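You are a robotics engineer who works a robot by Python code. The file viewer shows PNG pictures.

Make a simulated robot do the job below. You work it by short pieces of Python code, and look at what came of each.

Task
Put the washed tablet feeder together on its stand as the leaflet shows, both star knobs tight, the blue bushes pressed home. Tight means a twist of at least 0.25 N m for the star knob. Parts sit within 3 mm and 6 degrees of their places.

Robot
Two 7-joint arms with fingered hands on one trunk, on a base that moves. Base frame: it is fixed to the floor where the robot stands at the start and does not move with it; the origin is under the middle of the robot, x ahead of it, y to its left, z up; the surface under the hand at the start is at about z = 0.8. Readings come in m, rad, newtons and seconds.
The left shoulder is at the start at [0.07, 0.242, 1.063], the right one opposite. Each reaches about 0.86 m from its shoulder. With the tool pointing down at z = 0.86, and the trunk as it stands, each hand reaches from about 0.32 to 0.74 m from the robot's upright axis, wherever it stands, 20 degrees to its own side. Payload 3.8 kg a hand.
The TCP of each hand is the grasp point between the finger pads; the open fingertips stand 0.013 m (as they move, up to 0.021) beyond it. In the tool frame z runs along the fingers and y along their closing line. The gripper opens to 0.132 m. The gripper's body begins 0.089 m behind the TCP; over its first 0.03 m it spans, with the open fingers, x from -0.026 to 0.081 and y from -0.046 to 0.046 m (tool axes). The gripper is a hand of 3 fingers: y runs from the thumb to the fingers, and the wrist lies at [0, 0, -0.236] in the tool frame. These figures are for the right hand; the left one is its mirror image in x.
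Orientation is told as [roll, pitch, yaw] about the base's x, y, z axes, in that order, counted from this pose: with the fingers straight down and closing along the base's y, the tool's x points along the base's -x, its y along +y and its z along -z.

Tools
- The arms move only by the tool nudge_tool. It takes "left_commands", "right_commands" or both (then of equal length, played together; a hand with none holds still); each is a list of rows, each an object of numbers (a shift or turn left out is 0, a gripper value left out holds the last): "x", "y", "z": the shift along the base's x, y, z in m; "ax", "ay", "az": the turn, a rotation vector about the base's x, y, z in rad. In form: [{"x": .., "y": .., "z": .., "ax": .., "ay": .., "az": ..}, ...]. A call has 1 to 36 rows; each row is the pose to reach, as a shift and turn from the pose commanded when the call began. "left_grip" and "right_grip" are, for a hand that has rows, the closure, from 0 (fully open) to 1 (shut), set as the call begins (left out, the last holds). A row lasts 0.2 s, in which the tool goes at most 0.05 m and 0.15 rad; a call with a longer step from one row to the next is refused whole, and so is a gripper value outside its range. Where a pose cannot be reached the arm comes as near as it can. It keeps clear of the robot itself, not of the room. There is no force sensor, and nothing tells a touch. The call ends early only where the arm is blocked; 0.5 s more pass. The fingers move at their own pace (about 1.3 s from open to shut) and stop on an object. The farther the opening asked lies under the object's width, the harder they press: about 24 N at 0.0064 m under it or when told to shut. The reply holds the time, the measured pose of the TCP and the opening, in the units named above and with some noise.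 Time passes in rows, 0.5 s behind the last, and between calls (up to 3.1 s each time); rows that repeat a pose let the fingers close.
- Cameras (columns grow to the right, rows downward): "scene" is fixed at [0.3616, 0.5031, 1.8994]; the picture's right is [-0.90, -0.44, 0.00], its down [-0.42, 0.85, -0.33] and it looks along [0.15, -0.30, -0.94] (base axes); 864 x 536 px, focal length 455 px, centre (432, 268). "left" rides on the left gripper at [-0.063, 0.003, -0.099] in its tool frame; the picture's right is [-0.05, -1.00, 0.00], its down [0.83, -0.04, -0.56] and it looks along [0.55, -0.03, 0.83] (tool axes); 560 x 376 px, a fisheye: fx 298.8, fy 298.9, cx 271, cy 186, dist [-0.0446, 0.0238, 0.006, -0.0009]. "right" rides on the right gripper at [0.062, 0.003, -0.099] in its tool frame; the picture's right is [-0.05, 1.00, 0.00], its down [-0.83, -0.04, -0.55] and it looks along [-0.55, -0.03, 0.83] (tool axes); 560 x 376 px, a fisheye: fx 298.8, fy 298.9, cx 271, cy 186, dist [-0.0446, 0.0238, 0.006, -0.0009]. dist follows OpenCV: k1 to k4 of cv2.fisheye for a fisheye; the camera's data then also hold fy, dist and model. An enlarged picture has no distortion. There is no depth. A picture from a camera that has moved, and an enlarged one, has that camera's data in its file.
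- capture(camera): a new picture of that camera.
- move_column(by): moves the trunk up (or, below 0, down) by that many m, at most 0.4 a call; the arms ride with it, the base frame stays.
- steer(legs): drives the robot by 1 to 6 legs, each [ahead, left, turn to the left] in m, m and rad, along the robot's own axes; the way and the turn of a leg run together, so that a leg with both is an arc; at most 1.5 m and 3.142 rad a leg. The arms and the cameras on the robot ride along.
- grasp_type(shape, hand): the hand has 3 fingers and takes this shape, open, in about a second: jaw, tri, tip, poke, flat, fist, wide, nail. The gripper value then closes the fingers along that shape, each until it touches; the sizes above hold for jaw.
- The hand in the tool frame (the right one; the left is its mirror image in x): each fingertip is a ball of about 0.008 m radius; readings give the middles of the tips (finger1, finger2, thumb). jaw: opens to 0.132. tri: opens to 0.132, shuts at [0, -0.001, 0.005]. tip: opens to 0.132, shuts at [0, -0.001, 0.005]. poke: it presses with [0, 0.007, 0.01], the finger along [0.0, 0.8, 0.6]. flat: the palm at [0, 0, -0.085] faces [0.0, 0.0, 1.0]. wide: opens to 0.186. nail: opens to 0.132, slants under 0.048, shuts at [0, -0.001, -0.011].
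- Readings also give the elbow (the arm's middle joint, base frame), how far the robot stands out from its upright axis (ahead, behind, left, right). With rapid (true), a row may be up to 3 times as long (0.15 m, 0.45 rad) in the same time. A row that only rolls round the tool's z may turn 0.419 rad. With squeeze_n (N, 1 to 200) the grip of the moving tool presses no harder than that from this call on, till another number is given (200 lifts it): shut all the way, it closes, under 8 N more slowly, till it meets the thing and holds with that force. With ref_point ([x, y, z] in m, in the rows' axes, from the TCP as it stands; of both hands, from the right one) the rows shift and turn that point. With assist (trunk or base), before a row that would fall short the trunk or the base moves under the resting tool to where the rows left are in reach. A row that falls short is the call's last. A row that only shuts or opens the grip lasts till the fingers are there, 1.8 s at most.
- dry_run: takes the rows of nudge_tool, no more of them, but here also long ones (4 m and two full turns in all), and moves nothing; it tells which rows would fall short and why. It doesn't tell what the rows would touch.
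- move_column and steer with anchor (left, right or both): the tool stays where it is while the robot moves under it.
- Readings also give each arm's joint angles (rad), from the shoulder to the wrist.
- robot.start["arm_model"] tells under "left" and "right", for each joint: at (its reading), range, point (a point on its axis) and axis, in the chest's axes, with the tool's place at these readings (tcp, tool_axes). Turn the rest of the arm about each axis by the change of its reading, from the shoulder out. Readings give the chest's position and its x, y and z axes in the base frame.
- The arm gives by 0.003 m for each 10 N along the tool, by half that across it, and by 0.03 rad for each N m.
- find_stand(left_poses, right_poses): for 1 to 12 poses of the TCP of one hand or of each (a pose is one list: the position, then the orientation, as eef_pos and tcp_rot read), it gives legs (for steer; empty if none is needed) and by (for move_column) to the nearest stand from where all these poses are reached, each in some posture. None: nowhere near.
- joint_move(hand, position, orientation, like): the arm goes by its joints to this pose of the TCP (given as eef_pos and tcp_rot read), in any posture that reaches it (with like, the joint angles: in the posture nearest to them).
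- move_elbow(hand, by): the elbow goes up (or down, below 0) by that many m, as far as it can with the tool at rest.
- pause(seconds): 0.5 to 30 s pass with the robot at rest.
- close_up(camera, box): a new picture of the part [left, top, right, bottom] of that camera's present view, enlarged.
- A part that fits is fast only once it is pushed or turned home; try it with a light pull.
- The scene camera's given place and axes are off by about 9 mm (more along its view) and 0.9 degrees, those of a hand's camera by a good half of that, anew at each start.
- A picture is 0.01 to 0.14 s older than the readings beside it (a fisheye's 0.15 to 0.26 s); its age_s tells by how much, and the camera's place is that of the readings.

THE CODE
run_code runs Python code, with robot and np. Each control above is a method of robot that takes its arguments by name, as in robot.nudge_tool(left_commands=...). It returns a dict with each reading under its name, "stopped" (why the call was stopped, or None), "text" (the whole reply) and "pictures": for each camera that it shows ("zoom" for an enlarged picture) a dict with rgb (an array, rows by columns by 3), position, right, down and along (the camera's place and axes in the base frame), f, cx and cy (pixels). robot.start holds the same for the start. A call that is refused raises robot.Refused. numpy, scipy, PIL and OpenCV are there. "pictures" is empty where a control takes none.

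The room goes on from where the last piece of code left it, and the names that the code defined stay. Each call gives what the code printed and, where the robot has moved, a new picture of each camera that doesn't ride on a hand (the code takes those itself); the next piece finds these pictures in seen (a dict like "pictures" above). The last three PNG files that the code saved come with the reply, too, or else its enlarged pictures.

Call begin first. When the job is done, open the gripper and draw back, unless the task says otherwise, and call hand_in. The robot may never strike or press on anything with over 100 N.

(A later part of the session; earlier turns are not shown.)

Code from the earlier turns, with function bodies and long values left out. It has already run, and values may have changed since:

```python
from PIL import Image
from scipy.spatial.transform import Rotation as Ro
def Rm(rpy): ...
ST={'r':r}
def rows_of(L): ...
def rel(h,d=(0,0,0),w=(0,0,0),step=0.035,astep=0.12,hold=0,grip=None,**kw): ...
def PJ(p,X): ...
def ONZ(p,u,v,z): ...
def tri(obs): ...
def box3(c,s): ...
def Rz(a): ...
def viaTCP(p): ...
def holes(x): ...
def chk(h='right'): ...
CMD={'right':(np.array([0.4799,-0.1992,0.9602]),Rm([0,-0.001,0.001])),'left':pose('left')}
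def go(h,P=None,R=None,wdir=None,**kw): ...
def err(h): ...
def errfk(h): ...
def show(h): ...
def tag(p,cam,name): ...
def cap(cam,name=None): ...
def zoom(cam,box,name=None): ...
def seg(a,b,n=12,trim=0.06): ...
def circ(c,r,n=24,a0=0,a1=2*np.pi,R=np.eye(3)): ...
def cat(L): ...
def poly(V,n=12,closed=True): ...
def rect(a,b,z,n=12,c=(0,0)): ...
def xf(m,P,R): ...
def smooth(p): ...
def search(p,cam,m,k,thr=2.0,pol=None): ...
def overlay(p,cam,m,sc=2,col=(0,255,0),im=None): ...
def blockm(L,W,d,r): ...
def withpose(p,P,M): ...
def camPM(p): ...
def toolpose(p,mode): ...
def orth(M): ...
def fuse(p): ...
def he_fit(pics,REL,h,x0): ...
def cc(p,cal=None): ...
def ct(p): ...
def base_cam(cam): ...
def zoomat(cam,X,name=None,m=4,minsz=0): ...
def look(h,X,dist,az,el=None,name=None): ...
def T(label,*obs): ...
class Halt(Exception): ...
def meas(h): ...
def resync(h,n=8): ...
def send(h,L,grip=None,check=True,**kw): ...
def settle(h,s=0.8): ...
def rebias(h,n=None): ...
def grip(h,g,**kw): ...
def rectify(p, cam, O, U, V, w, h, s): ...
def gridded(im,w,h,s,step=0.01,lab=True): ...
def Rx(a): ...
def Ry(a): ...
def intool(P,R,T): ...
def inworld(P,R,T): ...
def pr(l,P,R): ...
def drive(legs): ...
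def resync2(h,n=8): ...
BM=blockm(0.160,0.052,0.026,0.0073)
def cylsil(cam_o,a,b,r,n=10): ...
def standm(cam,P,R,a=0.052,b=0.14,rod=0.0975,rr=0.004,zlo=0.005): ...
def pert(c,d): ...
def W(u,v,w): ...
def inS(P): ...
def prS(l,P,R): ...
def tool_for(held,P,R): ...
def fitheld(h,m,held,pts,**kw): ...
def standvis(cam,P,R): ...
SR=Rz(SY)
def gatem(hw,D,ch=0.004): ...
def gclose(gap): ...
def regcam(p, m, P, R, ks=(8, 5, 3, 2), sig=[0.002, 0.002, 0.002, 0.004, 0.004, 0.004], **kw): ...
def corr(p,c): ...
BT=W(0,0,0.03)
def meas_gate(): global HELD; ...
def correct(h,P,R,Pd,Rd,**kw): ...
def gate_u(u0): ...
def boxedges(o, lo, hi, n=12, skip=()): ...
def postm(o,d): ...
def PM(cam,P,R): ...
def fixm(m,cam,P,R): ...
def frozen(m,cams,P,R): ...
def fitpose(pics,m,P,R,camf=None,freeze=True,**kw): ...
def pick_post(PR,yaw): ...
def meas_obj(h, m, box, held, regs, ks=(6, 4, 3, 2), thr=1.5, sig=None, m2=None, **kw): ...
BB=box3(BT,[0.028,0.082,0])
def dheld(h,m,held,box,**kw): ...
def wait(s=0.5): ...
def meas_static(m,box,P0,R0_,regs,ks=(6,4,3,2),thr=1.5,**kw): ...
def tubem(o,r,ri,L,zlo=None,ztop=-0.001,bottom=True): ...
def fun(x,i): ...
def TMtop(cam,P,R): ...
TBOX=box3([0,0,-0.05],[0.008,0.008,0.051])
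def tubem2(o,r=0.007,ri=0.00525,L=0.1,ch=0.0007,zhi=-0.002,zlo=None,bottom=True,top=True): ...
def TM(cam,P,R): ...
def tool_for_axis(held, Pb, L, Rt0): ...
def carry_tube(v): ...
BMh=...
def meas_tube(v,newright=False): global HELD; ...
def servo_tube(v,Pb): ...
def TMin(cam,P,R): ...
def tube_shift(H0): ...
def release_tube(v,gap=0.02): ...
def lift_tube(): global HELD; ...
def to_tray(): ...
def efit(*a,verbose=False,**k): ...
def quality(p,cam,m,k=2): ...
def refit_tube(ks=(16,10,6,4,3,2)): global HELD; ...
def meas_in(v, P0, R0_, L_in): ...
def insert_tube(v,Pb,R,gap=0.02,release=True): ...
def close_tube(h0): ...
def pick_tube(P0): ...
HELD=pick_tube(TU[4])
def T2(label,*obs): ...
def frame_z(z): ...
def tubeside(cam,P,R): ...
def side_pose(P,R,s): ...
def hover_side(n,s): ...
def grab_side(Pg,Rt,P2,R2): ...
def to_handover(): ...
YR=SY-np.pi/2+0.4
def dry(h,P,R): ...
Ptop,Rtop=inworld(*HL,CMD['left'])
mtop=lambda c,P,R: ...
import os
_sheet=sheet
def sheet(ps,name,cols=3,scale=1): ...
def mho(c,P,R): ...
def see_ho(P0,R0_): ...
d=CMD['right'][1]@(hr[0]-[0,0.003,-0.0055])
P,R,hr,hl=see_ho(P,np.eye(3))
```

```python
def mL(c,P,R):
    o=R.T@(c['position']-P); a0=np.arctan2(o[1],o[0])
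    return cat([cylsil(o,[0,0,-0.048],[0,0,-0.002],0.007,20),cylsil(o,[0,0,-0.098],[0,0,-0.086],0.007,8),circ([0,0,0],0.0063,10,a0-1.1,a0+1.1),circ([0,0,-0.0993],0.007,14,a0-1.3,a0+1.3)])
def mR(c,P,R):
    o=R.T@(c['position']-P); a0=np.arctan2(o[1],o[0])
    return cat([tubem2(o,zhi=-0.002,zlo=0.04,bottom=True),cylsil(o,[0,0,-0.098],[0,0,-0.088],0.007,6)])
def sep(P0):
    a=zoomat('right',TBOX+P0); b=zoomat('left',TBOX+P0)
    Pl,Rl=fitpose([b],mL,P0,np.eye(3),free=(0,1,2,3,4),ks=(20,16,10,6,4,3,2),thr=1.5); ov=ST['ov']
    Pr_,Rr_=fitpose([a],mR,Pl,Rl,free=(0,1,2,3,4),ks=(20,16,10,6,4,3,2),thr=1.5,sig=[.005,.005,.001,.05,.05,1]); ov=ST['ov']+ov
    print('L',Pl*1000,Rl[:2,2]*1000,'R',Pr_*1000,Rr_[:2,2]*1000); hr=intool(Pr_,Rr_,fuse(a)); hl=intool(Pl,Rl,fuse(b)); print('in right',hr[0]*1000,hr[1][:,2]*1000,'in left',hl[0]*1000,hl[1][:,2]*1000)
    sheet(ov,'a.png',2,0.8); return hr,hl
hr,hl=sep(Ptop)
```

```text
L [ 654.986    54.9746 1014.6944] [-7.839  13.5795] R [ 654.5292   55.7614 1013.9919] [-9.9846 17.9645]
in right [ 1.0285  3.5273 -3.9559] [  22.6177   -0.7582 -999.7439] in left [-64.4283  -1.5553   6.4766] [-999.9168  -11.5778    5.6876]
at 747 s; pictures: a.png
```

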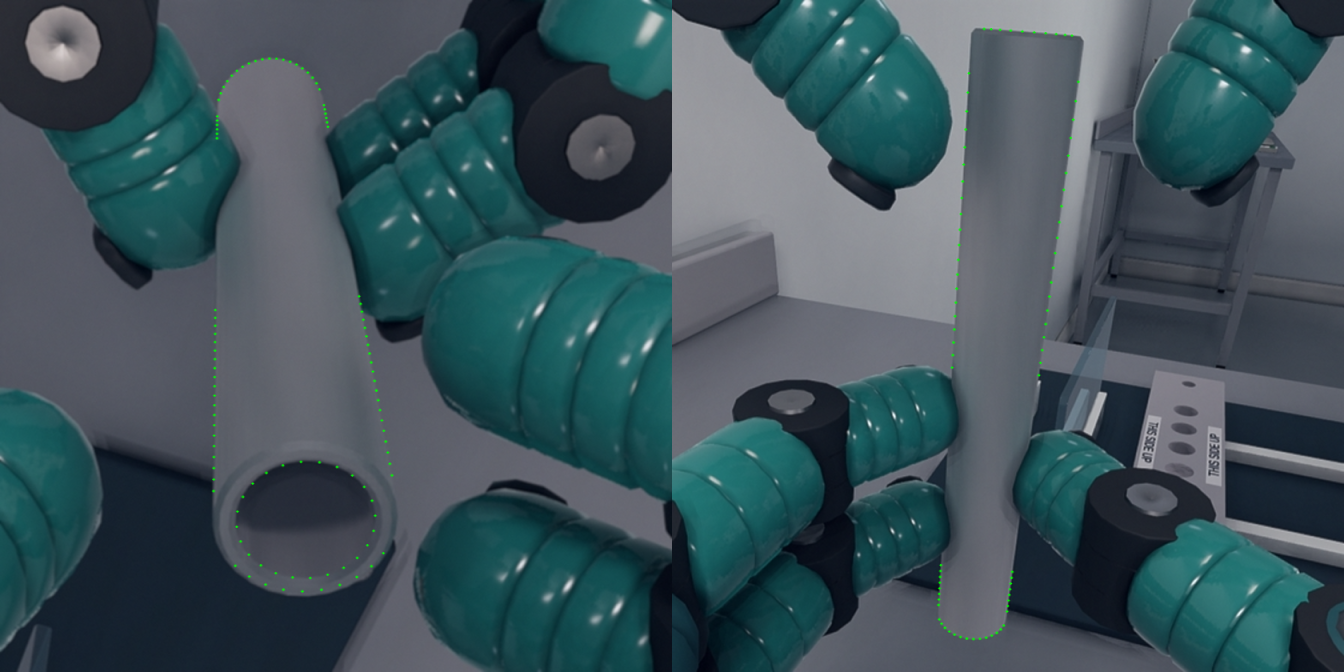

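```python
Pt,Rt_=inworld(*hl,CMD['left']); dR=Ro.from_rotvec(np.cross(Rt_[:,2],[0,0,1])).as_matrix()
correct('left',Pt,np.eye(3),Pt,dR,step=0.003)
rel('right',CMD['right'][1]@[0.0006,0.0002,0.001],step=0.003); wait(0.6)
hr,hl=sep(Pt)
print(grip('right',gclose(0.012))[0]); print(grip('right',1.0,squeeze_n=8)); wait(1.0); print(ST['r']['right_finger_gap'],ST['r']['left_finger_gap'])
hr,hl=sep(Pt)
```

```text
L [ 654.979    54.9447 1014.2028] [-0.8788 -3.4886] R [ 655.235    55.1728 1013.8414] [ 0.4998 -0.4772]
in right [-0.5127  3.5857 -5.344 ] [   2.3607    1.6661 -999.9958] in left [-64.4275  -1.5511   6.483 ] [-999.9173  -11.5015    5.7601]
0.0106
(0.0107, array([[ 0.0117,  0.0105,  0.0041],
       [-0.0116,  0.0101,  0.0041],
       [ 0.    , -0.0109,  0.0023]]))
0.0094 0.0094
L [ 655.4135   54.2377 1014.1864] [  7.0389 -13.0677] R [ 655.6561   55.0792 1014.439 ] [ 7.2014 -4.968 ]
in right [-0.6403  3.8928 -5.6178] [  -3.8992    7.6415 -999.9632] in left [-64.4145  -1.2444   7.2894] [-999.8365   -6.3078   16.9442]
at 752 s; pictures: scene, a.png
```

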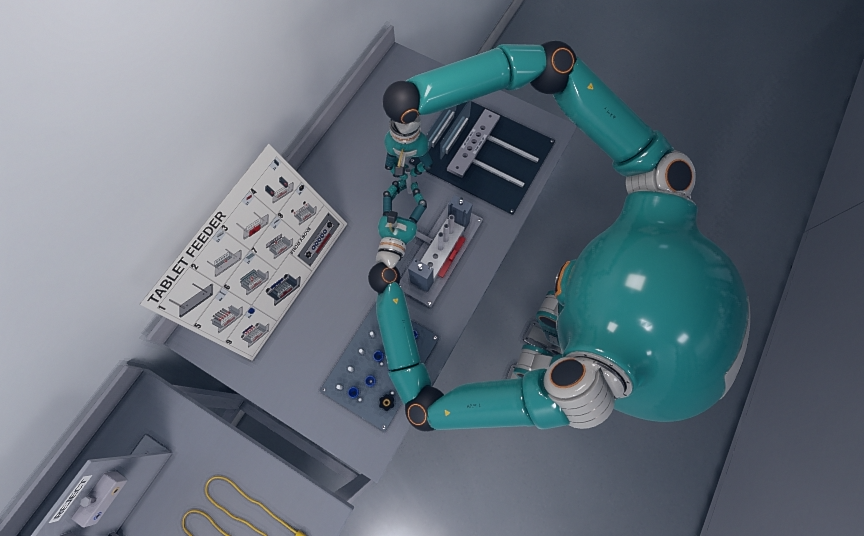

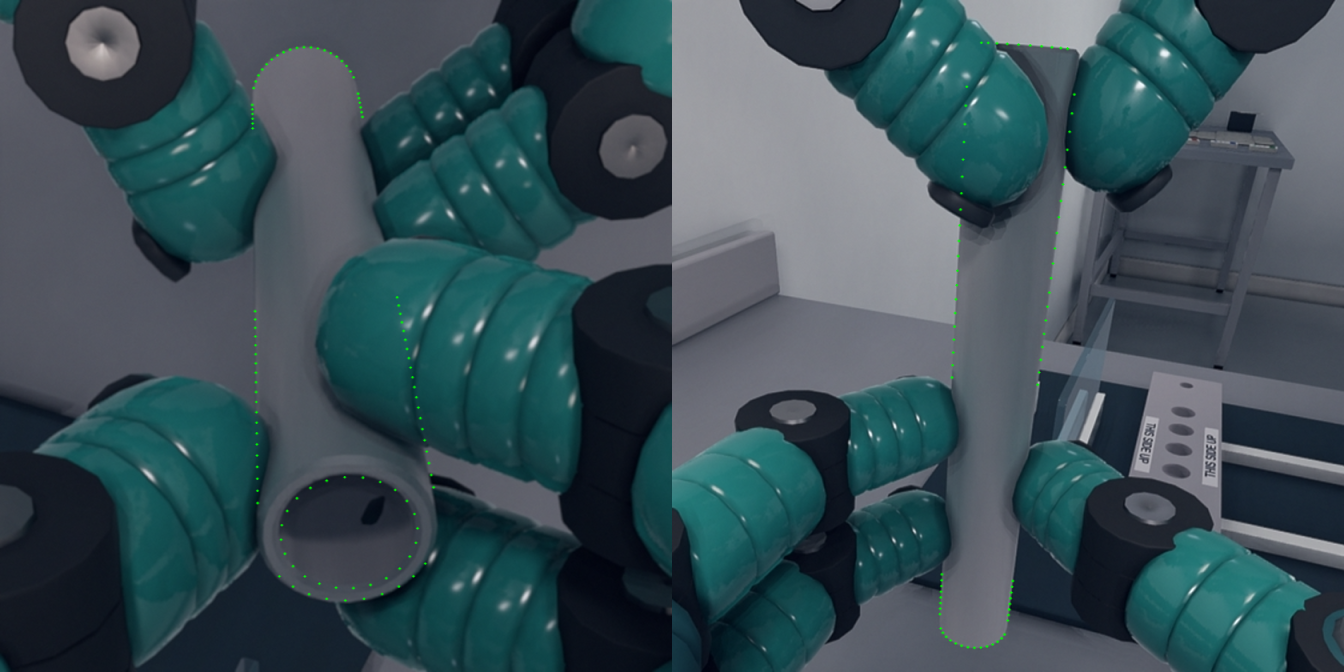

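```python
for i in range(3):
    wait(0.7); print(ST['r']['right_finger_gap'],np.ravel(ST['r']['right_fingertips']))
print(grip('right',1.0,squeeze_n=11)[0])
for i in range(3):
    wait(0.7); print(ST['r']['right_finger_gap'],np.ravel(ST['r']['right_fingertips']))
hr,hl=sep(Pt)
```

```text
0.0095 [ 0.0125  0.0094  0.0042 -0.0116  0.0101  0.0041  0.0008 -0.01    0.0022]
0.0099 [ 0.0125  0.0094  0.0042 -0.0116  0.0101  0.0041  0.0008 -0.01    0.0022]
0.0099 [ 0.0125  0.0094  0.0042 -0.0116  0.0101  0.0041  0.0008 -0.01    0.0022]
0.0084
0.0059 [ 0.0125  0.0094  0.0042 -0.0114  0.0105  0.0048 -0.0001 -0.0083  0.0028]
0.0059 [ 0.0125  0.0094  0.0042 -0.0114  0.0105  0.0048 -0.0001 -0.0083  0.0028]
0.0059 [ 0.0125  0.0094  0.0042 -0.0114  0.0105  0.0048 -0.0001 -0.0083  0.0028]
L [ 656.4606   54.7692 1013.9072] [23.6066 -3.9917] R [ 657.0651   54.4482 1012.9601] [25.867 -4.554]
in right [-1.6839  5.0677 -4.0494] [ -10.0126   25.0389 -999.6363] in left [-64.3106  -0.1307   7.0276] [-999.8628   11.5221   11.9008]
at 756 s; pictures: scene, a.png
```

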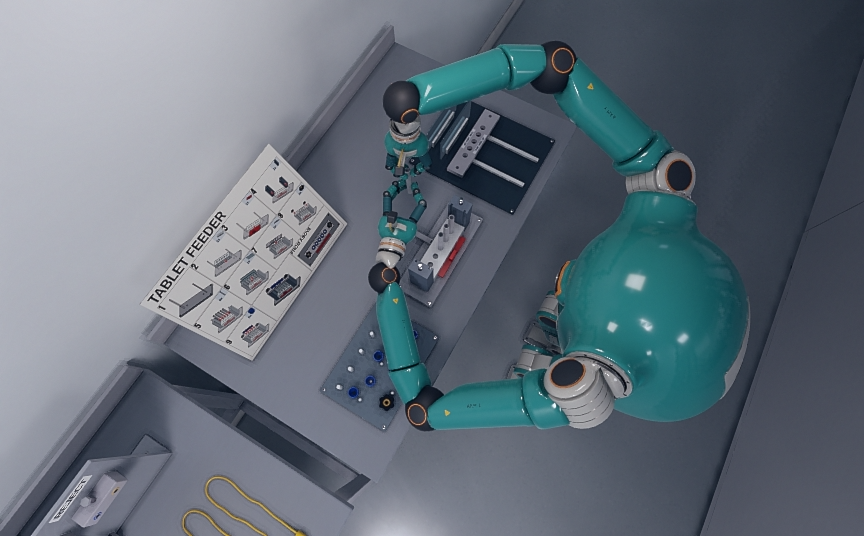

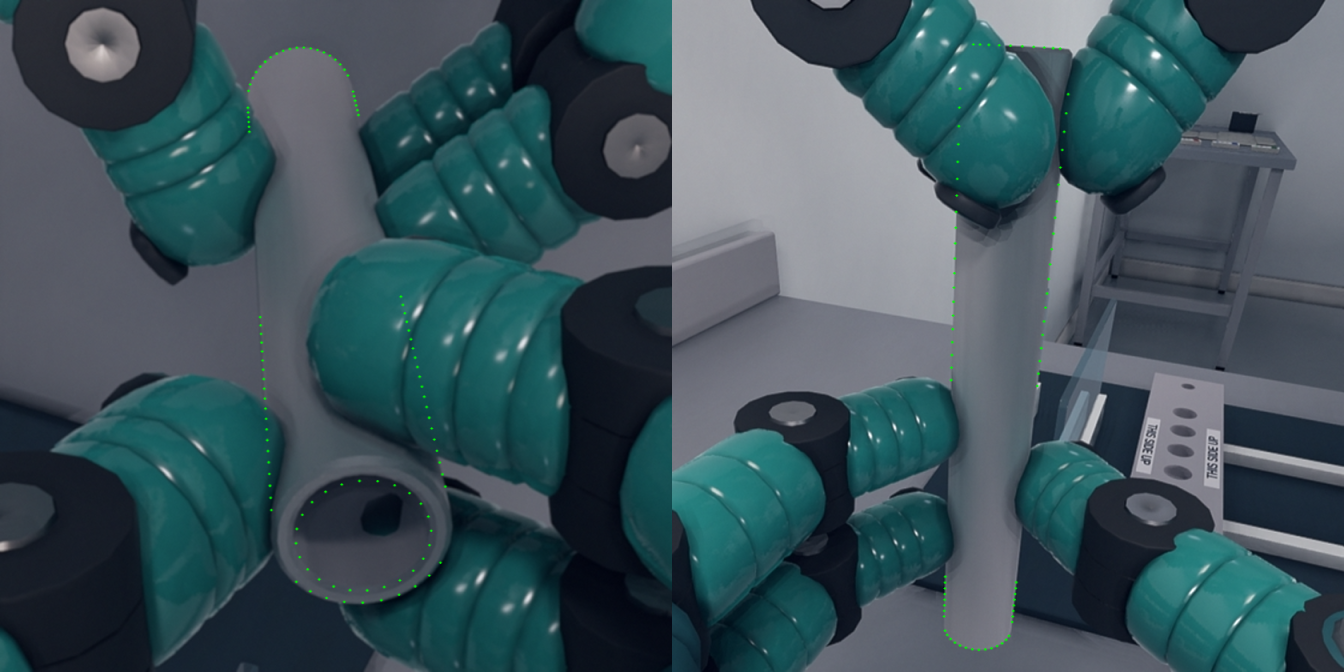

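```python
print(grip('left',gclose(0.016))[0]); wait(0.5); print(grip('left',gclose(0.03))[0]); wait(0.6)
hr,hl=sep(Pt); print(ST['r']['right_finger_gap'])
```

```text
0.0152
0.0292
L [ 657.2896   55.2088 1013.2661] [74.8602 21.3243] R [ 657.5112   55.3872 1012.8263] [75.4661 24.4004]
in right [-0.9108  5.7774 -4.2833] [   0.8283   81.115  -996.7044] in left [-63.2498   0.8718   6.8088] [-997.6827   68.035     0.6557]
0.0043
at 759 s; pictures: scene, a.png
```

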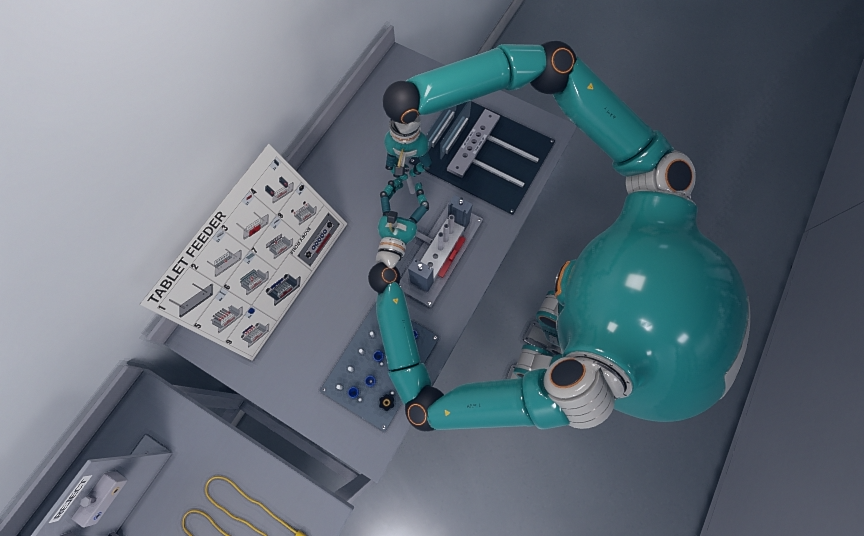

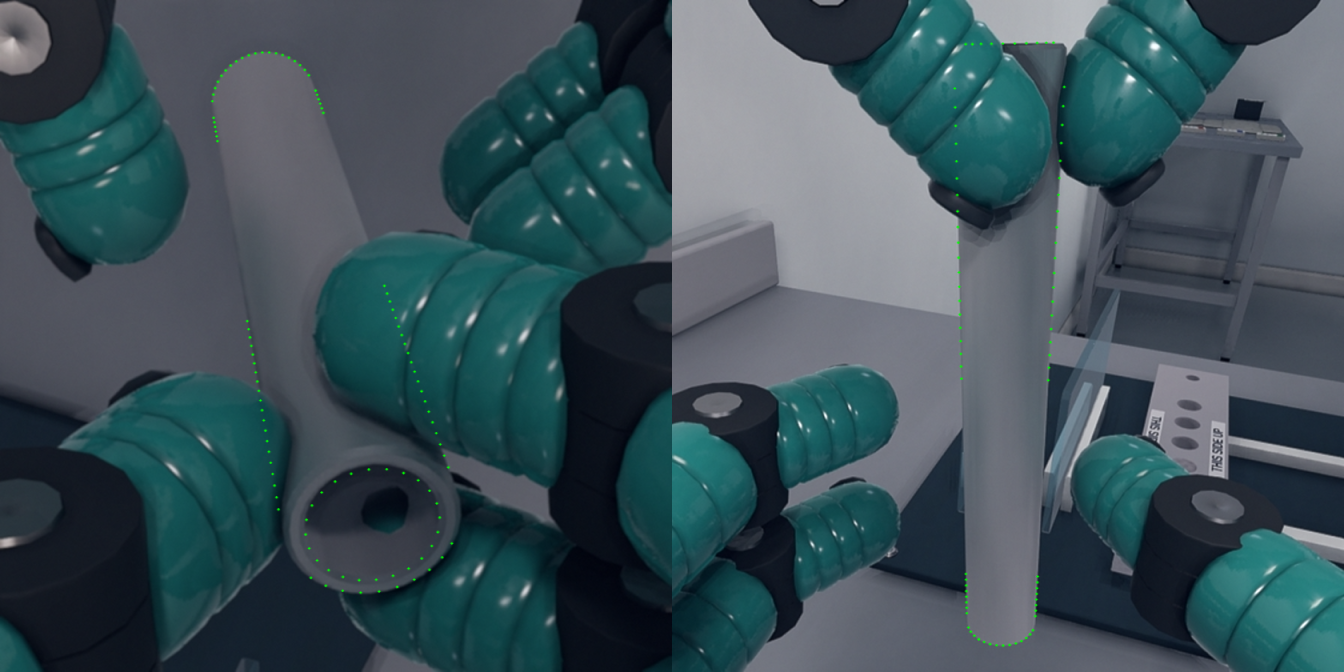

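```python
HD,OB='right','left'
def refit_tube(ks=(16,10,6,4,3,2)):
    global HELD
    HELD,p=fitheld(HD,TM,HELD,TBOX,free=(0,1,2,3,4),ks=ks,sig=[.003,.003,.0003,.05,.05,1],thr=1.5)
    q=quality(p,ct(p),xf(TM(ct(p),*HELD),*HELD)); print('held',(HELD[0]*1000).round(2),(HELD[1][:2,2]*1000).round(1),'q %.2f'%q,'gap',ST['r'][HD+'_finger_gap'],'t',ST['r']['time']); return p
HELD=(hr[0]+[0.0004,0,-0.0005],hr[1])
refit_tube()
rel('left',-CMD['left'][1][:,2]*0.06,step=0.012); wait(1.0); refit_tube(); wait(2); p=refit_tube(); sheet(ST['ov']+[cap('left')],'a.png',2)
print(np.ravel(ST['r']['right_fingertips']),ST['r']['left_elbow']); show('left')
```

```text
held [-0.79  5.78 -4.55] [ 1.4 80.6] q 0.59 gap 0.0043 t 759.2
held [-2.04  5.95 -2.85] [-1.4 92. ] q 0.64 gap 0.0041 t 761.7
held [-2.06  5.95 -2.77] [-1.2 92.1] q 0.64 gap 0.0041 t 763.7
[ 0.0113  0.0095  0.0044 -0.0114  0.0105  0.0048 -0.0001 -0.0083  0.0028] [0.3532, 0.5349, 0.8955]
left cmd [0.6396 0.1191 0.9497] [-2.027 -1.558  0.707] err [-1.2 -0.5 -0.6  3.  -1.6  0.7] gap 0.0293 q [ 1.1   0.87 -0.52  1.72 -0.88  0.59 -2.72] t 763.7
at 764 s; pictures: scene, a.png
```

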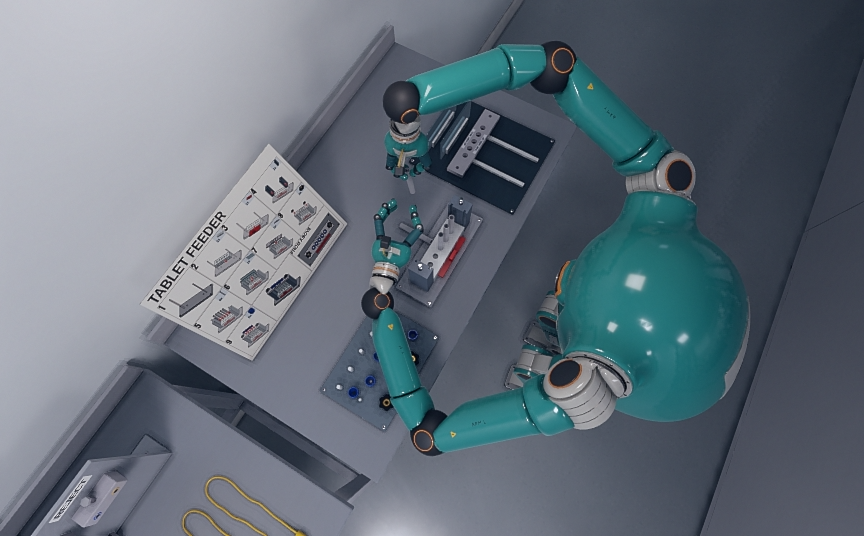

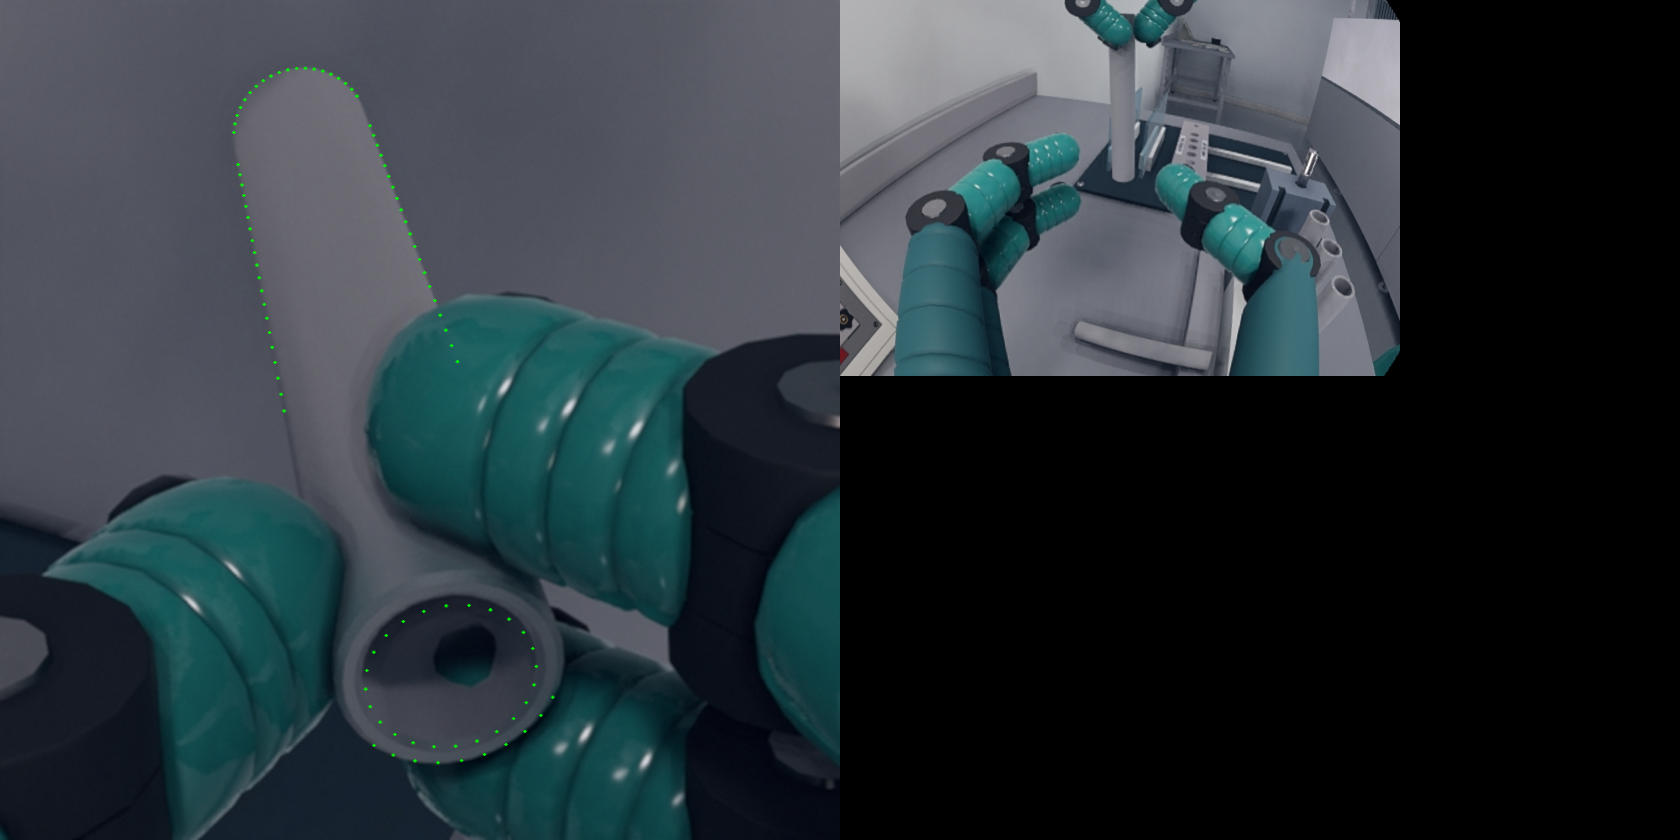

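```python
HELD=(np.array([-0.0008,0.0059,-0.0045]),HELD[1])
go('right',[0.62,-0.045,1.02],step=0.012); refit_tube()
go('left',[0.64,0.2,1.0],[0,0,-1.2],step=0.02,astep=0.08); show('left'); print(ST['r']['left_elbow'])
ROB=SR@Rz(0.0)@Rm([0,0.25,0]); print(ROB[:,2])
go('left',W(0.125,0.06,0.16),ROB,grip=0.0); show('left'); print(ST['r']['left_elbow'])
sheet([cap('left'),cap('right')],'a.png',2,1.4)
```

```text
held [-0.5   4.77 -4.43] [-19.8  45.9] q 0.82 gap 0.0029 t 765.8
left cmd [0.64 0.2  1.  ] [ 0.   0.  -1.2] err [-0.9  0.7  0.3  4.5 -0.4  5. ] gap 0.0293 q [ 2.25  0.84 -1.31  1.29 -1.33  1.76 -1.8 ] t 770.3
[0.4505, 0.4246, 1.1759]
[-0.247   0.0138 -0.9689]
left cmd [0.6595 0.1842 0.9736] [ 0.     0.25  -0.056] err [-0.3 -0.5  0.4  2.2  3.9  2.2] gap 0.1309 q [ 2.26  0.56 -1.44  0.72 -1.2   1.91 -0.93] t 772.8
[0.4656, 0.3351, 1.1545]
at 773 s; pictures: scene, a.png
```

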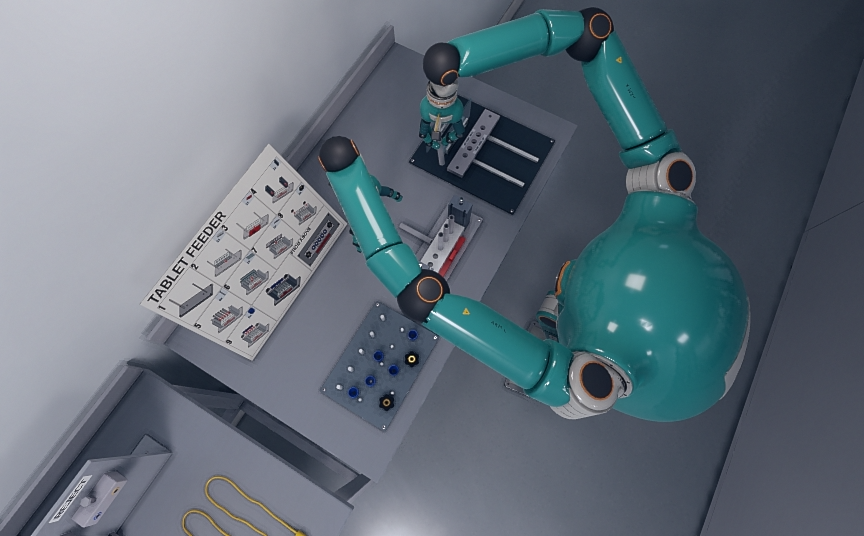

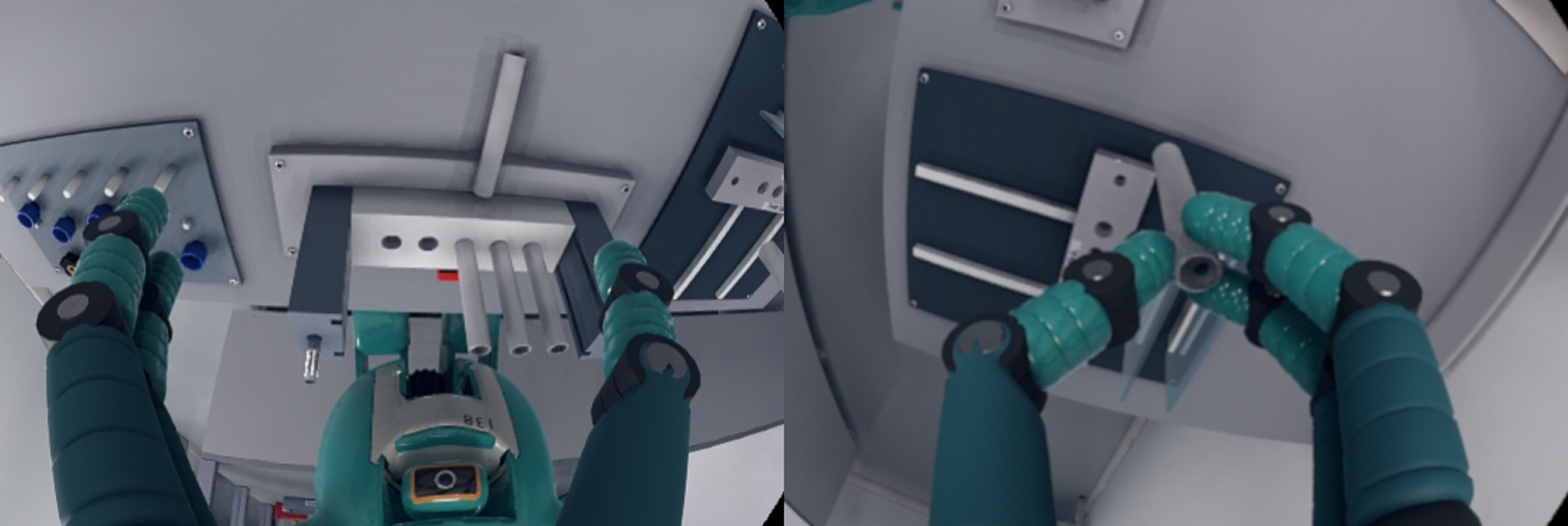

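```python
ROBF=SR@Rz(np.pi-0.25)@Rm([0,0.25,0]); POBF=W(-0.12,0.065,0.065)
go('left',[0.58,0.28,1.02],[0,0,0.8]); go('left',[0.45,0.25,1.0],[0,0,2.0]); go('left',POBF+[0,0,0.1],ROBF); show('left')
go('left',POBF,step=0.02); settle('left'); show('left'); print(ST['r']['left_elbow'])
refit_tube(); print(np.ravel(ST['r']['right_fingertips']))
sheet([cap('left'),ST['ov'][0]],'a.png',2,1)
```

```text
left cmd [0.4152 0.2029 0.9786] [0.    0.25  2.836] err [-1.   0.7  0.8 -3.1  3.1  0.1] gap 0.1309 q [ 2.62  1.22 -1.6   2.44 -1.27  1.26  2.99] t 779.2
Traceback (most recent call last):
  File "code12", line 20, in go
    return rel(h,P-p,w,**kw)
  File "code6", line 25, in rel
    r=send(h,L,grip if j==0 else None,**kw)
  File "code18", line 3, in send
    def send(h,L,grip=None,check=True,**kw): return _send(h,L,grip,check,**kw)
                                                    ~~~~~^^^^^^^^^^^^^^^^^^^^^
  File "code17", line 7, in send
    if 'short' in t.lower() and not ST.get('okdry',lambda t:False)(t): raise Halt('dry: '+t)
                                                                       ^^^^^^^^^^^^^^^^^^^^^
Halt: dry: left hand would fall short: row 3, 4, 5 (row 3: joint 1, 4, 7 at its end (1 is at the shoulder); short by 0.013 m and 0.0 rad; the last pose is in reach with the trunk moved by -0.05 m; with assist the robot looks for a place from which the rows are in reach)
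left fingertips at the last pose, as now bent (base frame): [[0.383, 0.135, 0.871], [0.405, 0.128, 0.877], [0.438, 0.274, 0.875]]
at 779 s; pictures: scene
```

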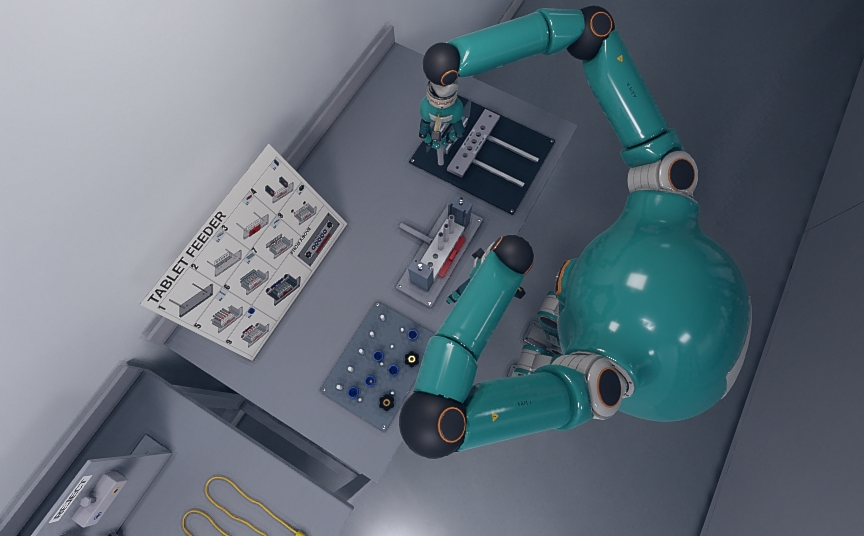

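```python
for (u,v,w,yw,pt) in [(-0.11,0.07,0.07,0.45,0.12),(-0.105,0.06,0.08,0.4,0.1),(-0.11,0.075,0.08,0.5,0.2)]:
    print(dry('left',W(u,v,w),SR@Rz(np.pi-yw)@Rm([0,pt,0]))[:200])
ROBF=SR@Rz(np.pi-0.45)@Rm([0,0.12,0]); POBF=W(-0.11,0.065,0.07)
go('left',POBF+[0,0,0.09],ROBF); go('left',POBF,step=0.02); settle('left'); show('left'); print(ST['r']['left_elbow'],ST['r']['left_fingertips'])
refit_tube(); print(np.ravel(ST['r']['right_fingertips']))
sheet([cap('left'),ST['ov'][0]],'a.png',2,1)
```

```text
every row is in reach
left fingertips at the last pose, as now bent (base frame): [[0.38, 0.148, 0.877], [0.4, 0.136, 0.88], [0.462, 0.273, 0.88]]
every row is in reach
left fingertips at the last pose, as now bent (base frame): [[0.387, 0.136, 0.888], [0.408, 0.125, 0.89], [0.463, 0.264, 0.89]]
every row is in reach
left fingertips at the last pose, as now bent (base frame): [[0.377, 0.155, 0.887], [0.397, 0.143, 0.891], [0.466, 0.276, 0.89]]
left cmd [0.4252 0.2023 0.8836] [0.    0.12  2.636] err [-1.5  0.6 -1.  -5.2  2.9  0.4] gap 0.1309 q [ 2.38  1.13 -1.71  2.4  -1.46  1.16  2.79] t 782.2
[0.4017, 0.4969, 1.2182] [[-0.012, 0.0739, 0.0054], [0.0119, 0.0743, 0.0053], [-0.0001, -0.0745, 0.0036]]
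held [-0.48  5.08 -4.31] [ 3.4 54.5] q 0.81 gap 0.0035 t 782.2
[ 0.0119  0.0093  0.0062 -0.0114  0.0092  0.0053 -0.0001 -0.0083  0.0028]
at 782 s; pictures: scene, a.png
```

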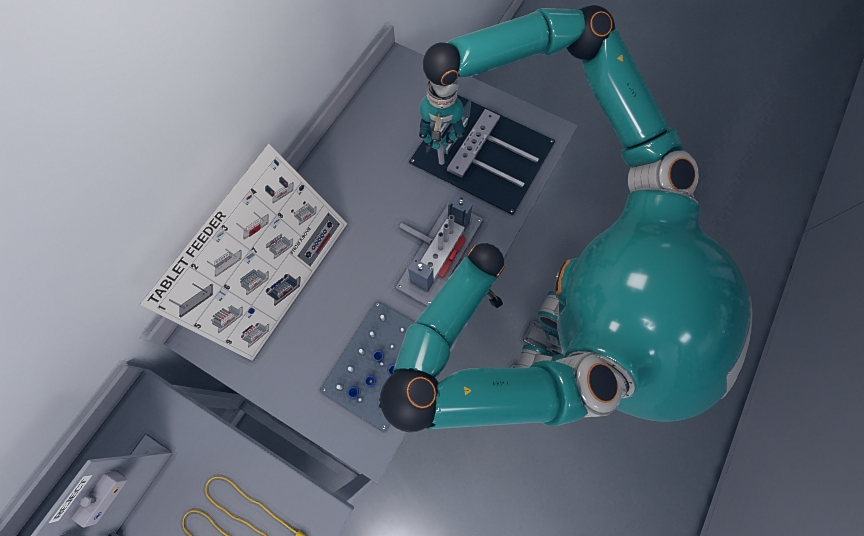

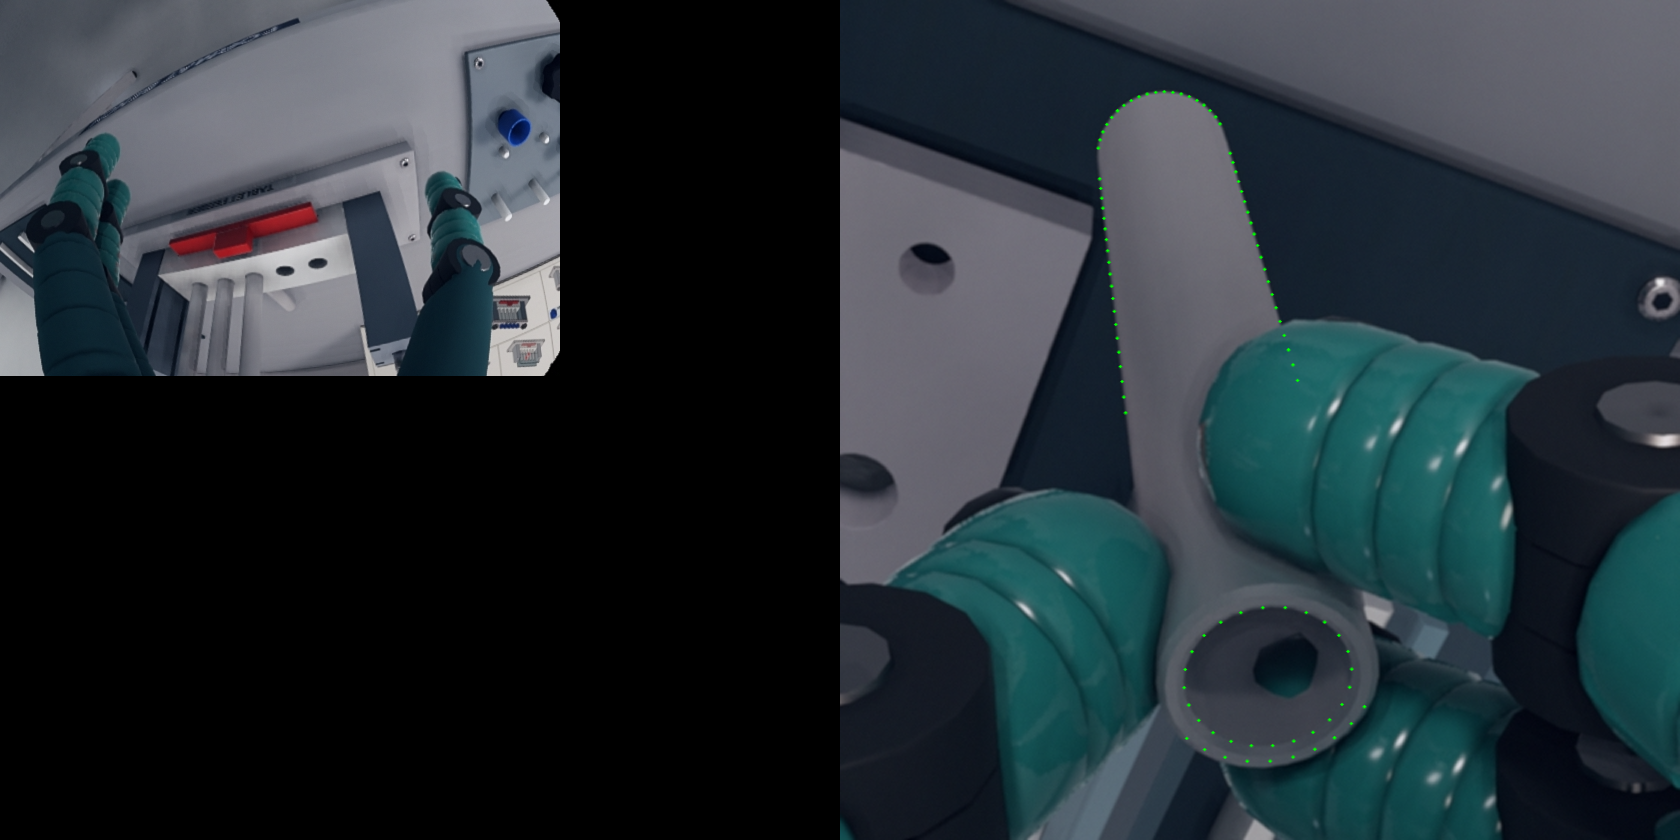

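```python
ROBF=SR@Rz(np.pi-0.5)@Rm([0,0.2,0]); POBF=W(-0.11,0.072,0.08)
go('left',POBF,ROBF,step=0.01)
def regH(v):
    q=zoomat(HD,box3(W(0,v+0.012,0.03),[0.028,0.04,0])); cl=regcam(q,BMh,BT,SR,sig=[.001,.001,.001,.002,.002,.002]); return q,cl
def regO():
    q=zoomat(OB,BB); ST['cr']=regcam(q,BM,BT,SR); ST['crf']=fuse(q); ST['crov']=ST['ov']
def meas_tube(v,newobs=False):
    global HELD
    if newobs: regO()
    q,cl=regH(v); ov=ST['ov']
    P0,R0_=inworld(*HELD,fuse(q)); P0=cl[0]@P0+cl[1]; R0_=cl[0]@R0_; pts=TBOX@R0_.T+P0
    a=zoomat(HD,pts); b=zoomat(OB,box3(W(0,v,0.06),[0.008,0.015,0.035])); b['_f']=ST['crf']
    cs={id(a):corr(a,cl),id(b):corr(b,ST['cr'])}
    P1,R1=fitpose([a],TM,P0,R0_,ks=(14,10,6,4,3,2),camf=lambda p:cs[id(p)],thr=1.5,free=(0,1,2,3,4),sig=[.003,.003,.0003,.05,.05,1])
    P,R=fitpose([a,b],TM,P1,R1,ks=(12,8,5,3,2),camf=lambda p:cs[id(p)],thr=1.5,free=(0,1,2,3,4)); ov+=ST['ov']
    Q=[quality(p,cs[id(p)],xf(TM(cs[id(p)],P,R),P,R)) for p in (a,b)]
    Pb=P+R@[0,0,-0.1]; print('bottom own',(inS(P1+R1@[0,0,-0.1])*1000).round(2),'both',(inS(Pb)*1000).round(2),'tilt',(SR.T@R[:,2]*1000).round(1)[:2],'q',np.round(Q,2),'gap',ST['r'][HD+'_finger_gap'])
    HELD=intool(cl[0].T@(P-cl[1]),cl[0].T@R,fuse(a)); return Pb,R,ov
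def carry_tube(v,yaw):
    Rt0=Rm([0,0,yaw])
    go(HD,CMD[HD][0]*[1,1,0]+[0,0,1.05],step=0.015)
    go(HD,*tool_for_axis(HELD,W(0.06,v,0.14),0.1,Rt0),step=0.018)
    go(HD,*tool_for_axis(HELD,W(0.0,v,0.14),0.1,Rt0),step=0.018); wait(0.5); refit_tube()
    go(HD,*tool_for_axis(HELD,W(0.0,v,0.075),0.1,Rt0),step=0.012); wait(0.5); refit_tube()
    go(HD,*tool_for_axis(HELD,W(0.0,v,0.037),0.1,Rt0),step=0.012); settle(HD); refit_tube()
carry_tube(0.026,YR); show('right')
Pb,R,ov=meas_tube(0.026,True); sheet(ov+ST['crov'],'a.png',2,0.7)
```

```text
held [-0.48  5.36 -4.23] [ 4.8 74. ] q 0.77 gap 0.0036 t 788.5
held [-0.48  5.36 -4.16] [ 3.5 74.5] q 0.71 gap 0.0038 t 790.6
held [-0.5   5.57 -4.1 ] [ 1.5 80.3] q 0.73 gap 0.0038 t 792.4
right cmd [0.5279 0.156  0.9461] [ 0.075  0.004 -1.226] err [ 0.2 -0.   1.9 -1.4  5.4  0.4] gap 0.0038 q [ 2.49  0.67 -1.67  1.66  1.99 -1.3   1.08] t 792.4
  reg left [ 0.88  0.12 -0.2 ] [-1.   0.1 -0.8]
  reg right [-0.42  0.17  4.12] [-0.1  0.2 -0.5]
bottom own [-0.68 25.24 33.71] both [-0.13 24.5  36.  ] tilt [-5.  21.2] q [0.47 0.36] gap 0.0038
at 792 s; pictures: scene, a.png
```

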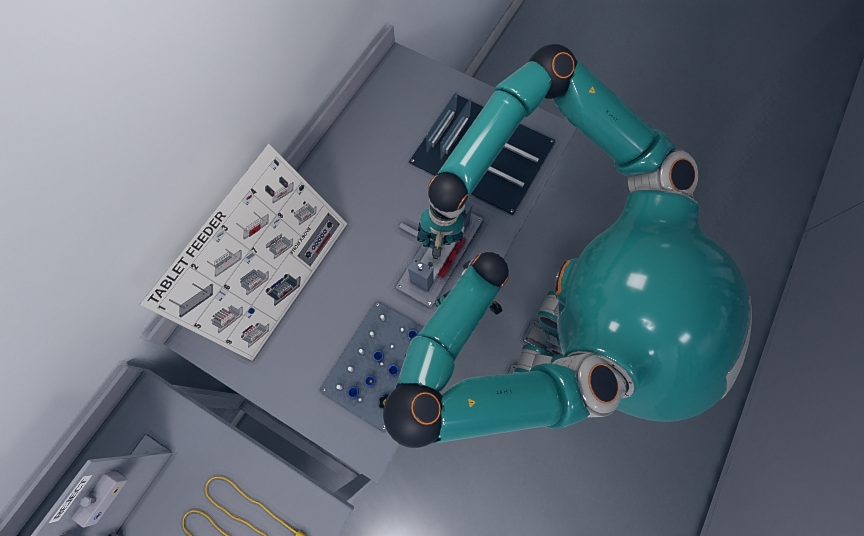

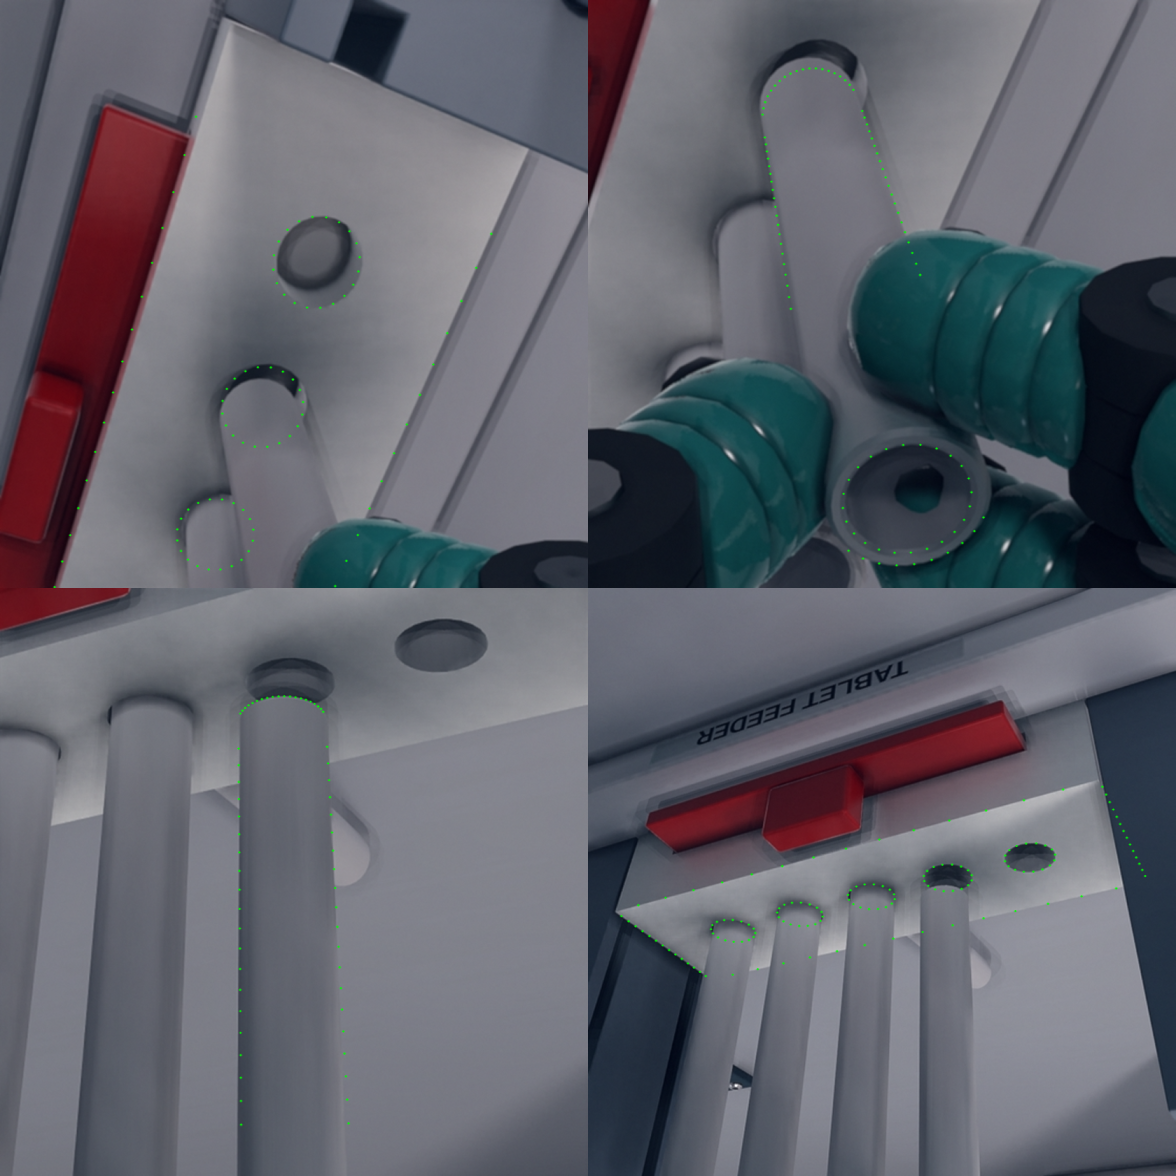

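```python
settle('right'); print(err('right'),errfk('right'))
print(len(BMh[0]),len(BM[0]),BT-W(0,0,0.03))
def blockm(vs,v0=-0.03,v1=0.078):
    return cat([circ([0,v,0],0.0073,32) for v in vs]+[seg([s*0.026,v0,0],[s*0.026,v1,0],20) for s in(-1,1)])
q=zoomat('right',box3(W(0,0.045,0.03),[0.03,0.04,0]))
for sg in (0.0002,0.001):
    cl=regcam(q,cat([blockm([0.052],0.0,0.078),circ([0,0.026,0],0.0073,12,0.9,2.6)]),BT,SR,sig=[.001,.001,sg,.002,.002,.002],thr=1.5)
    if sg<0.0005: ov=ST['ov']
sheet(ov+ST['ov'],'a.png',2,1)
```

```text
[ 0.2542 -0.1264  2.0481 -1.4066  5.3713  0.3863] [-0.9229 -0.628   1.9851  0.5983  3.4295  0.1953]
148 136 [0. 0. 0.]
  reg right [-0.37  0.49  4.11] [ 0.3 -0.1 -0.5]
  reg right [-0.38  0.48  4.12] [ 0.3 -0.1 -0.5]
at 793 s; pictures: scene, a.png
```

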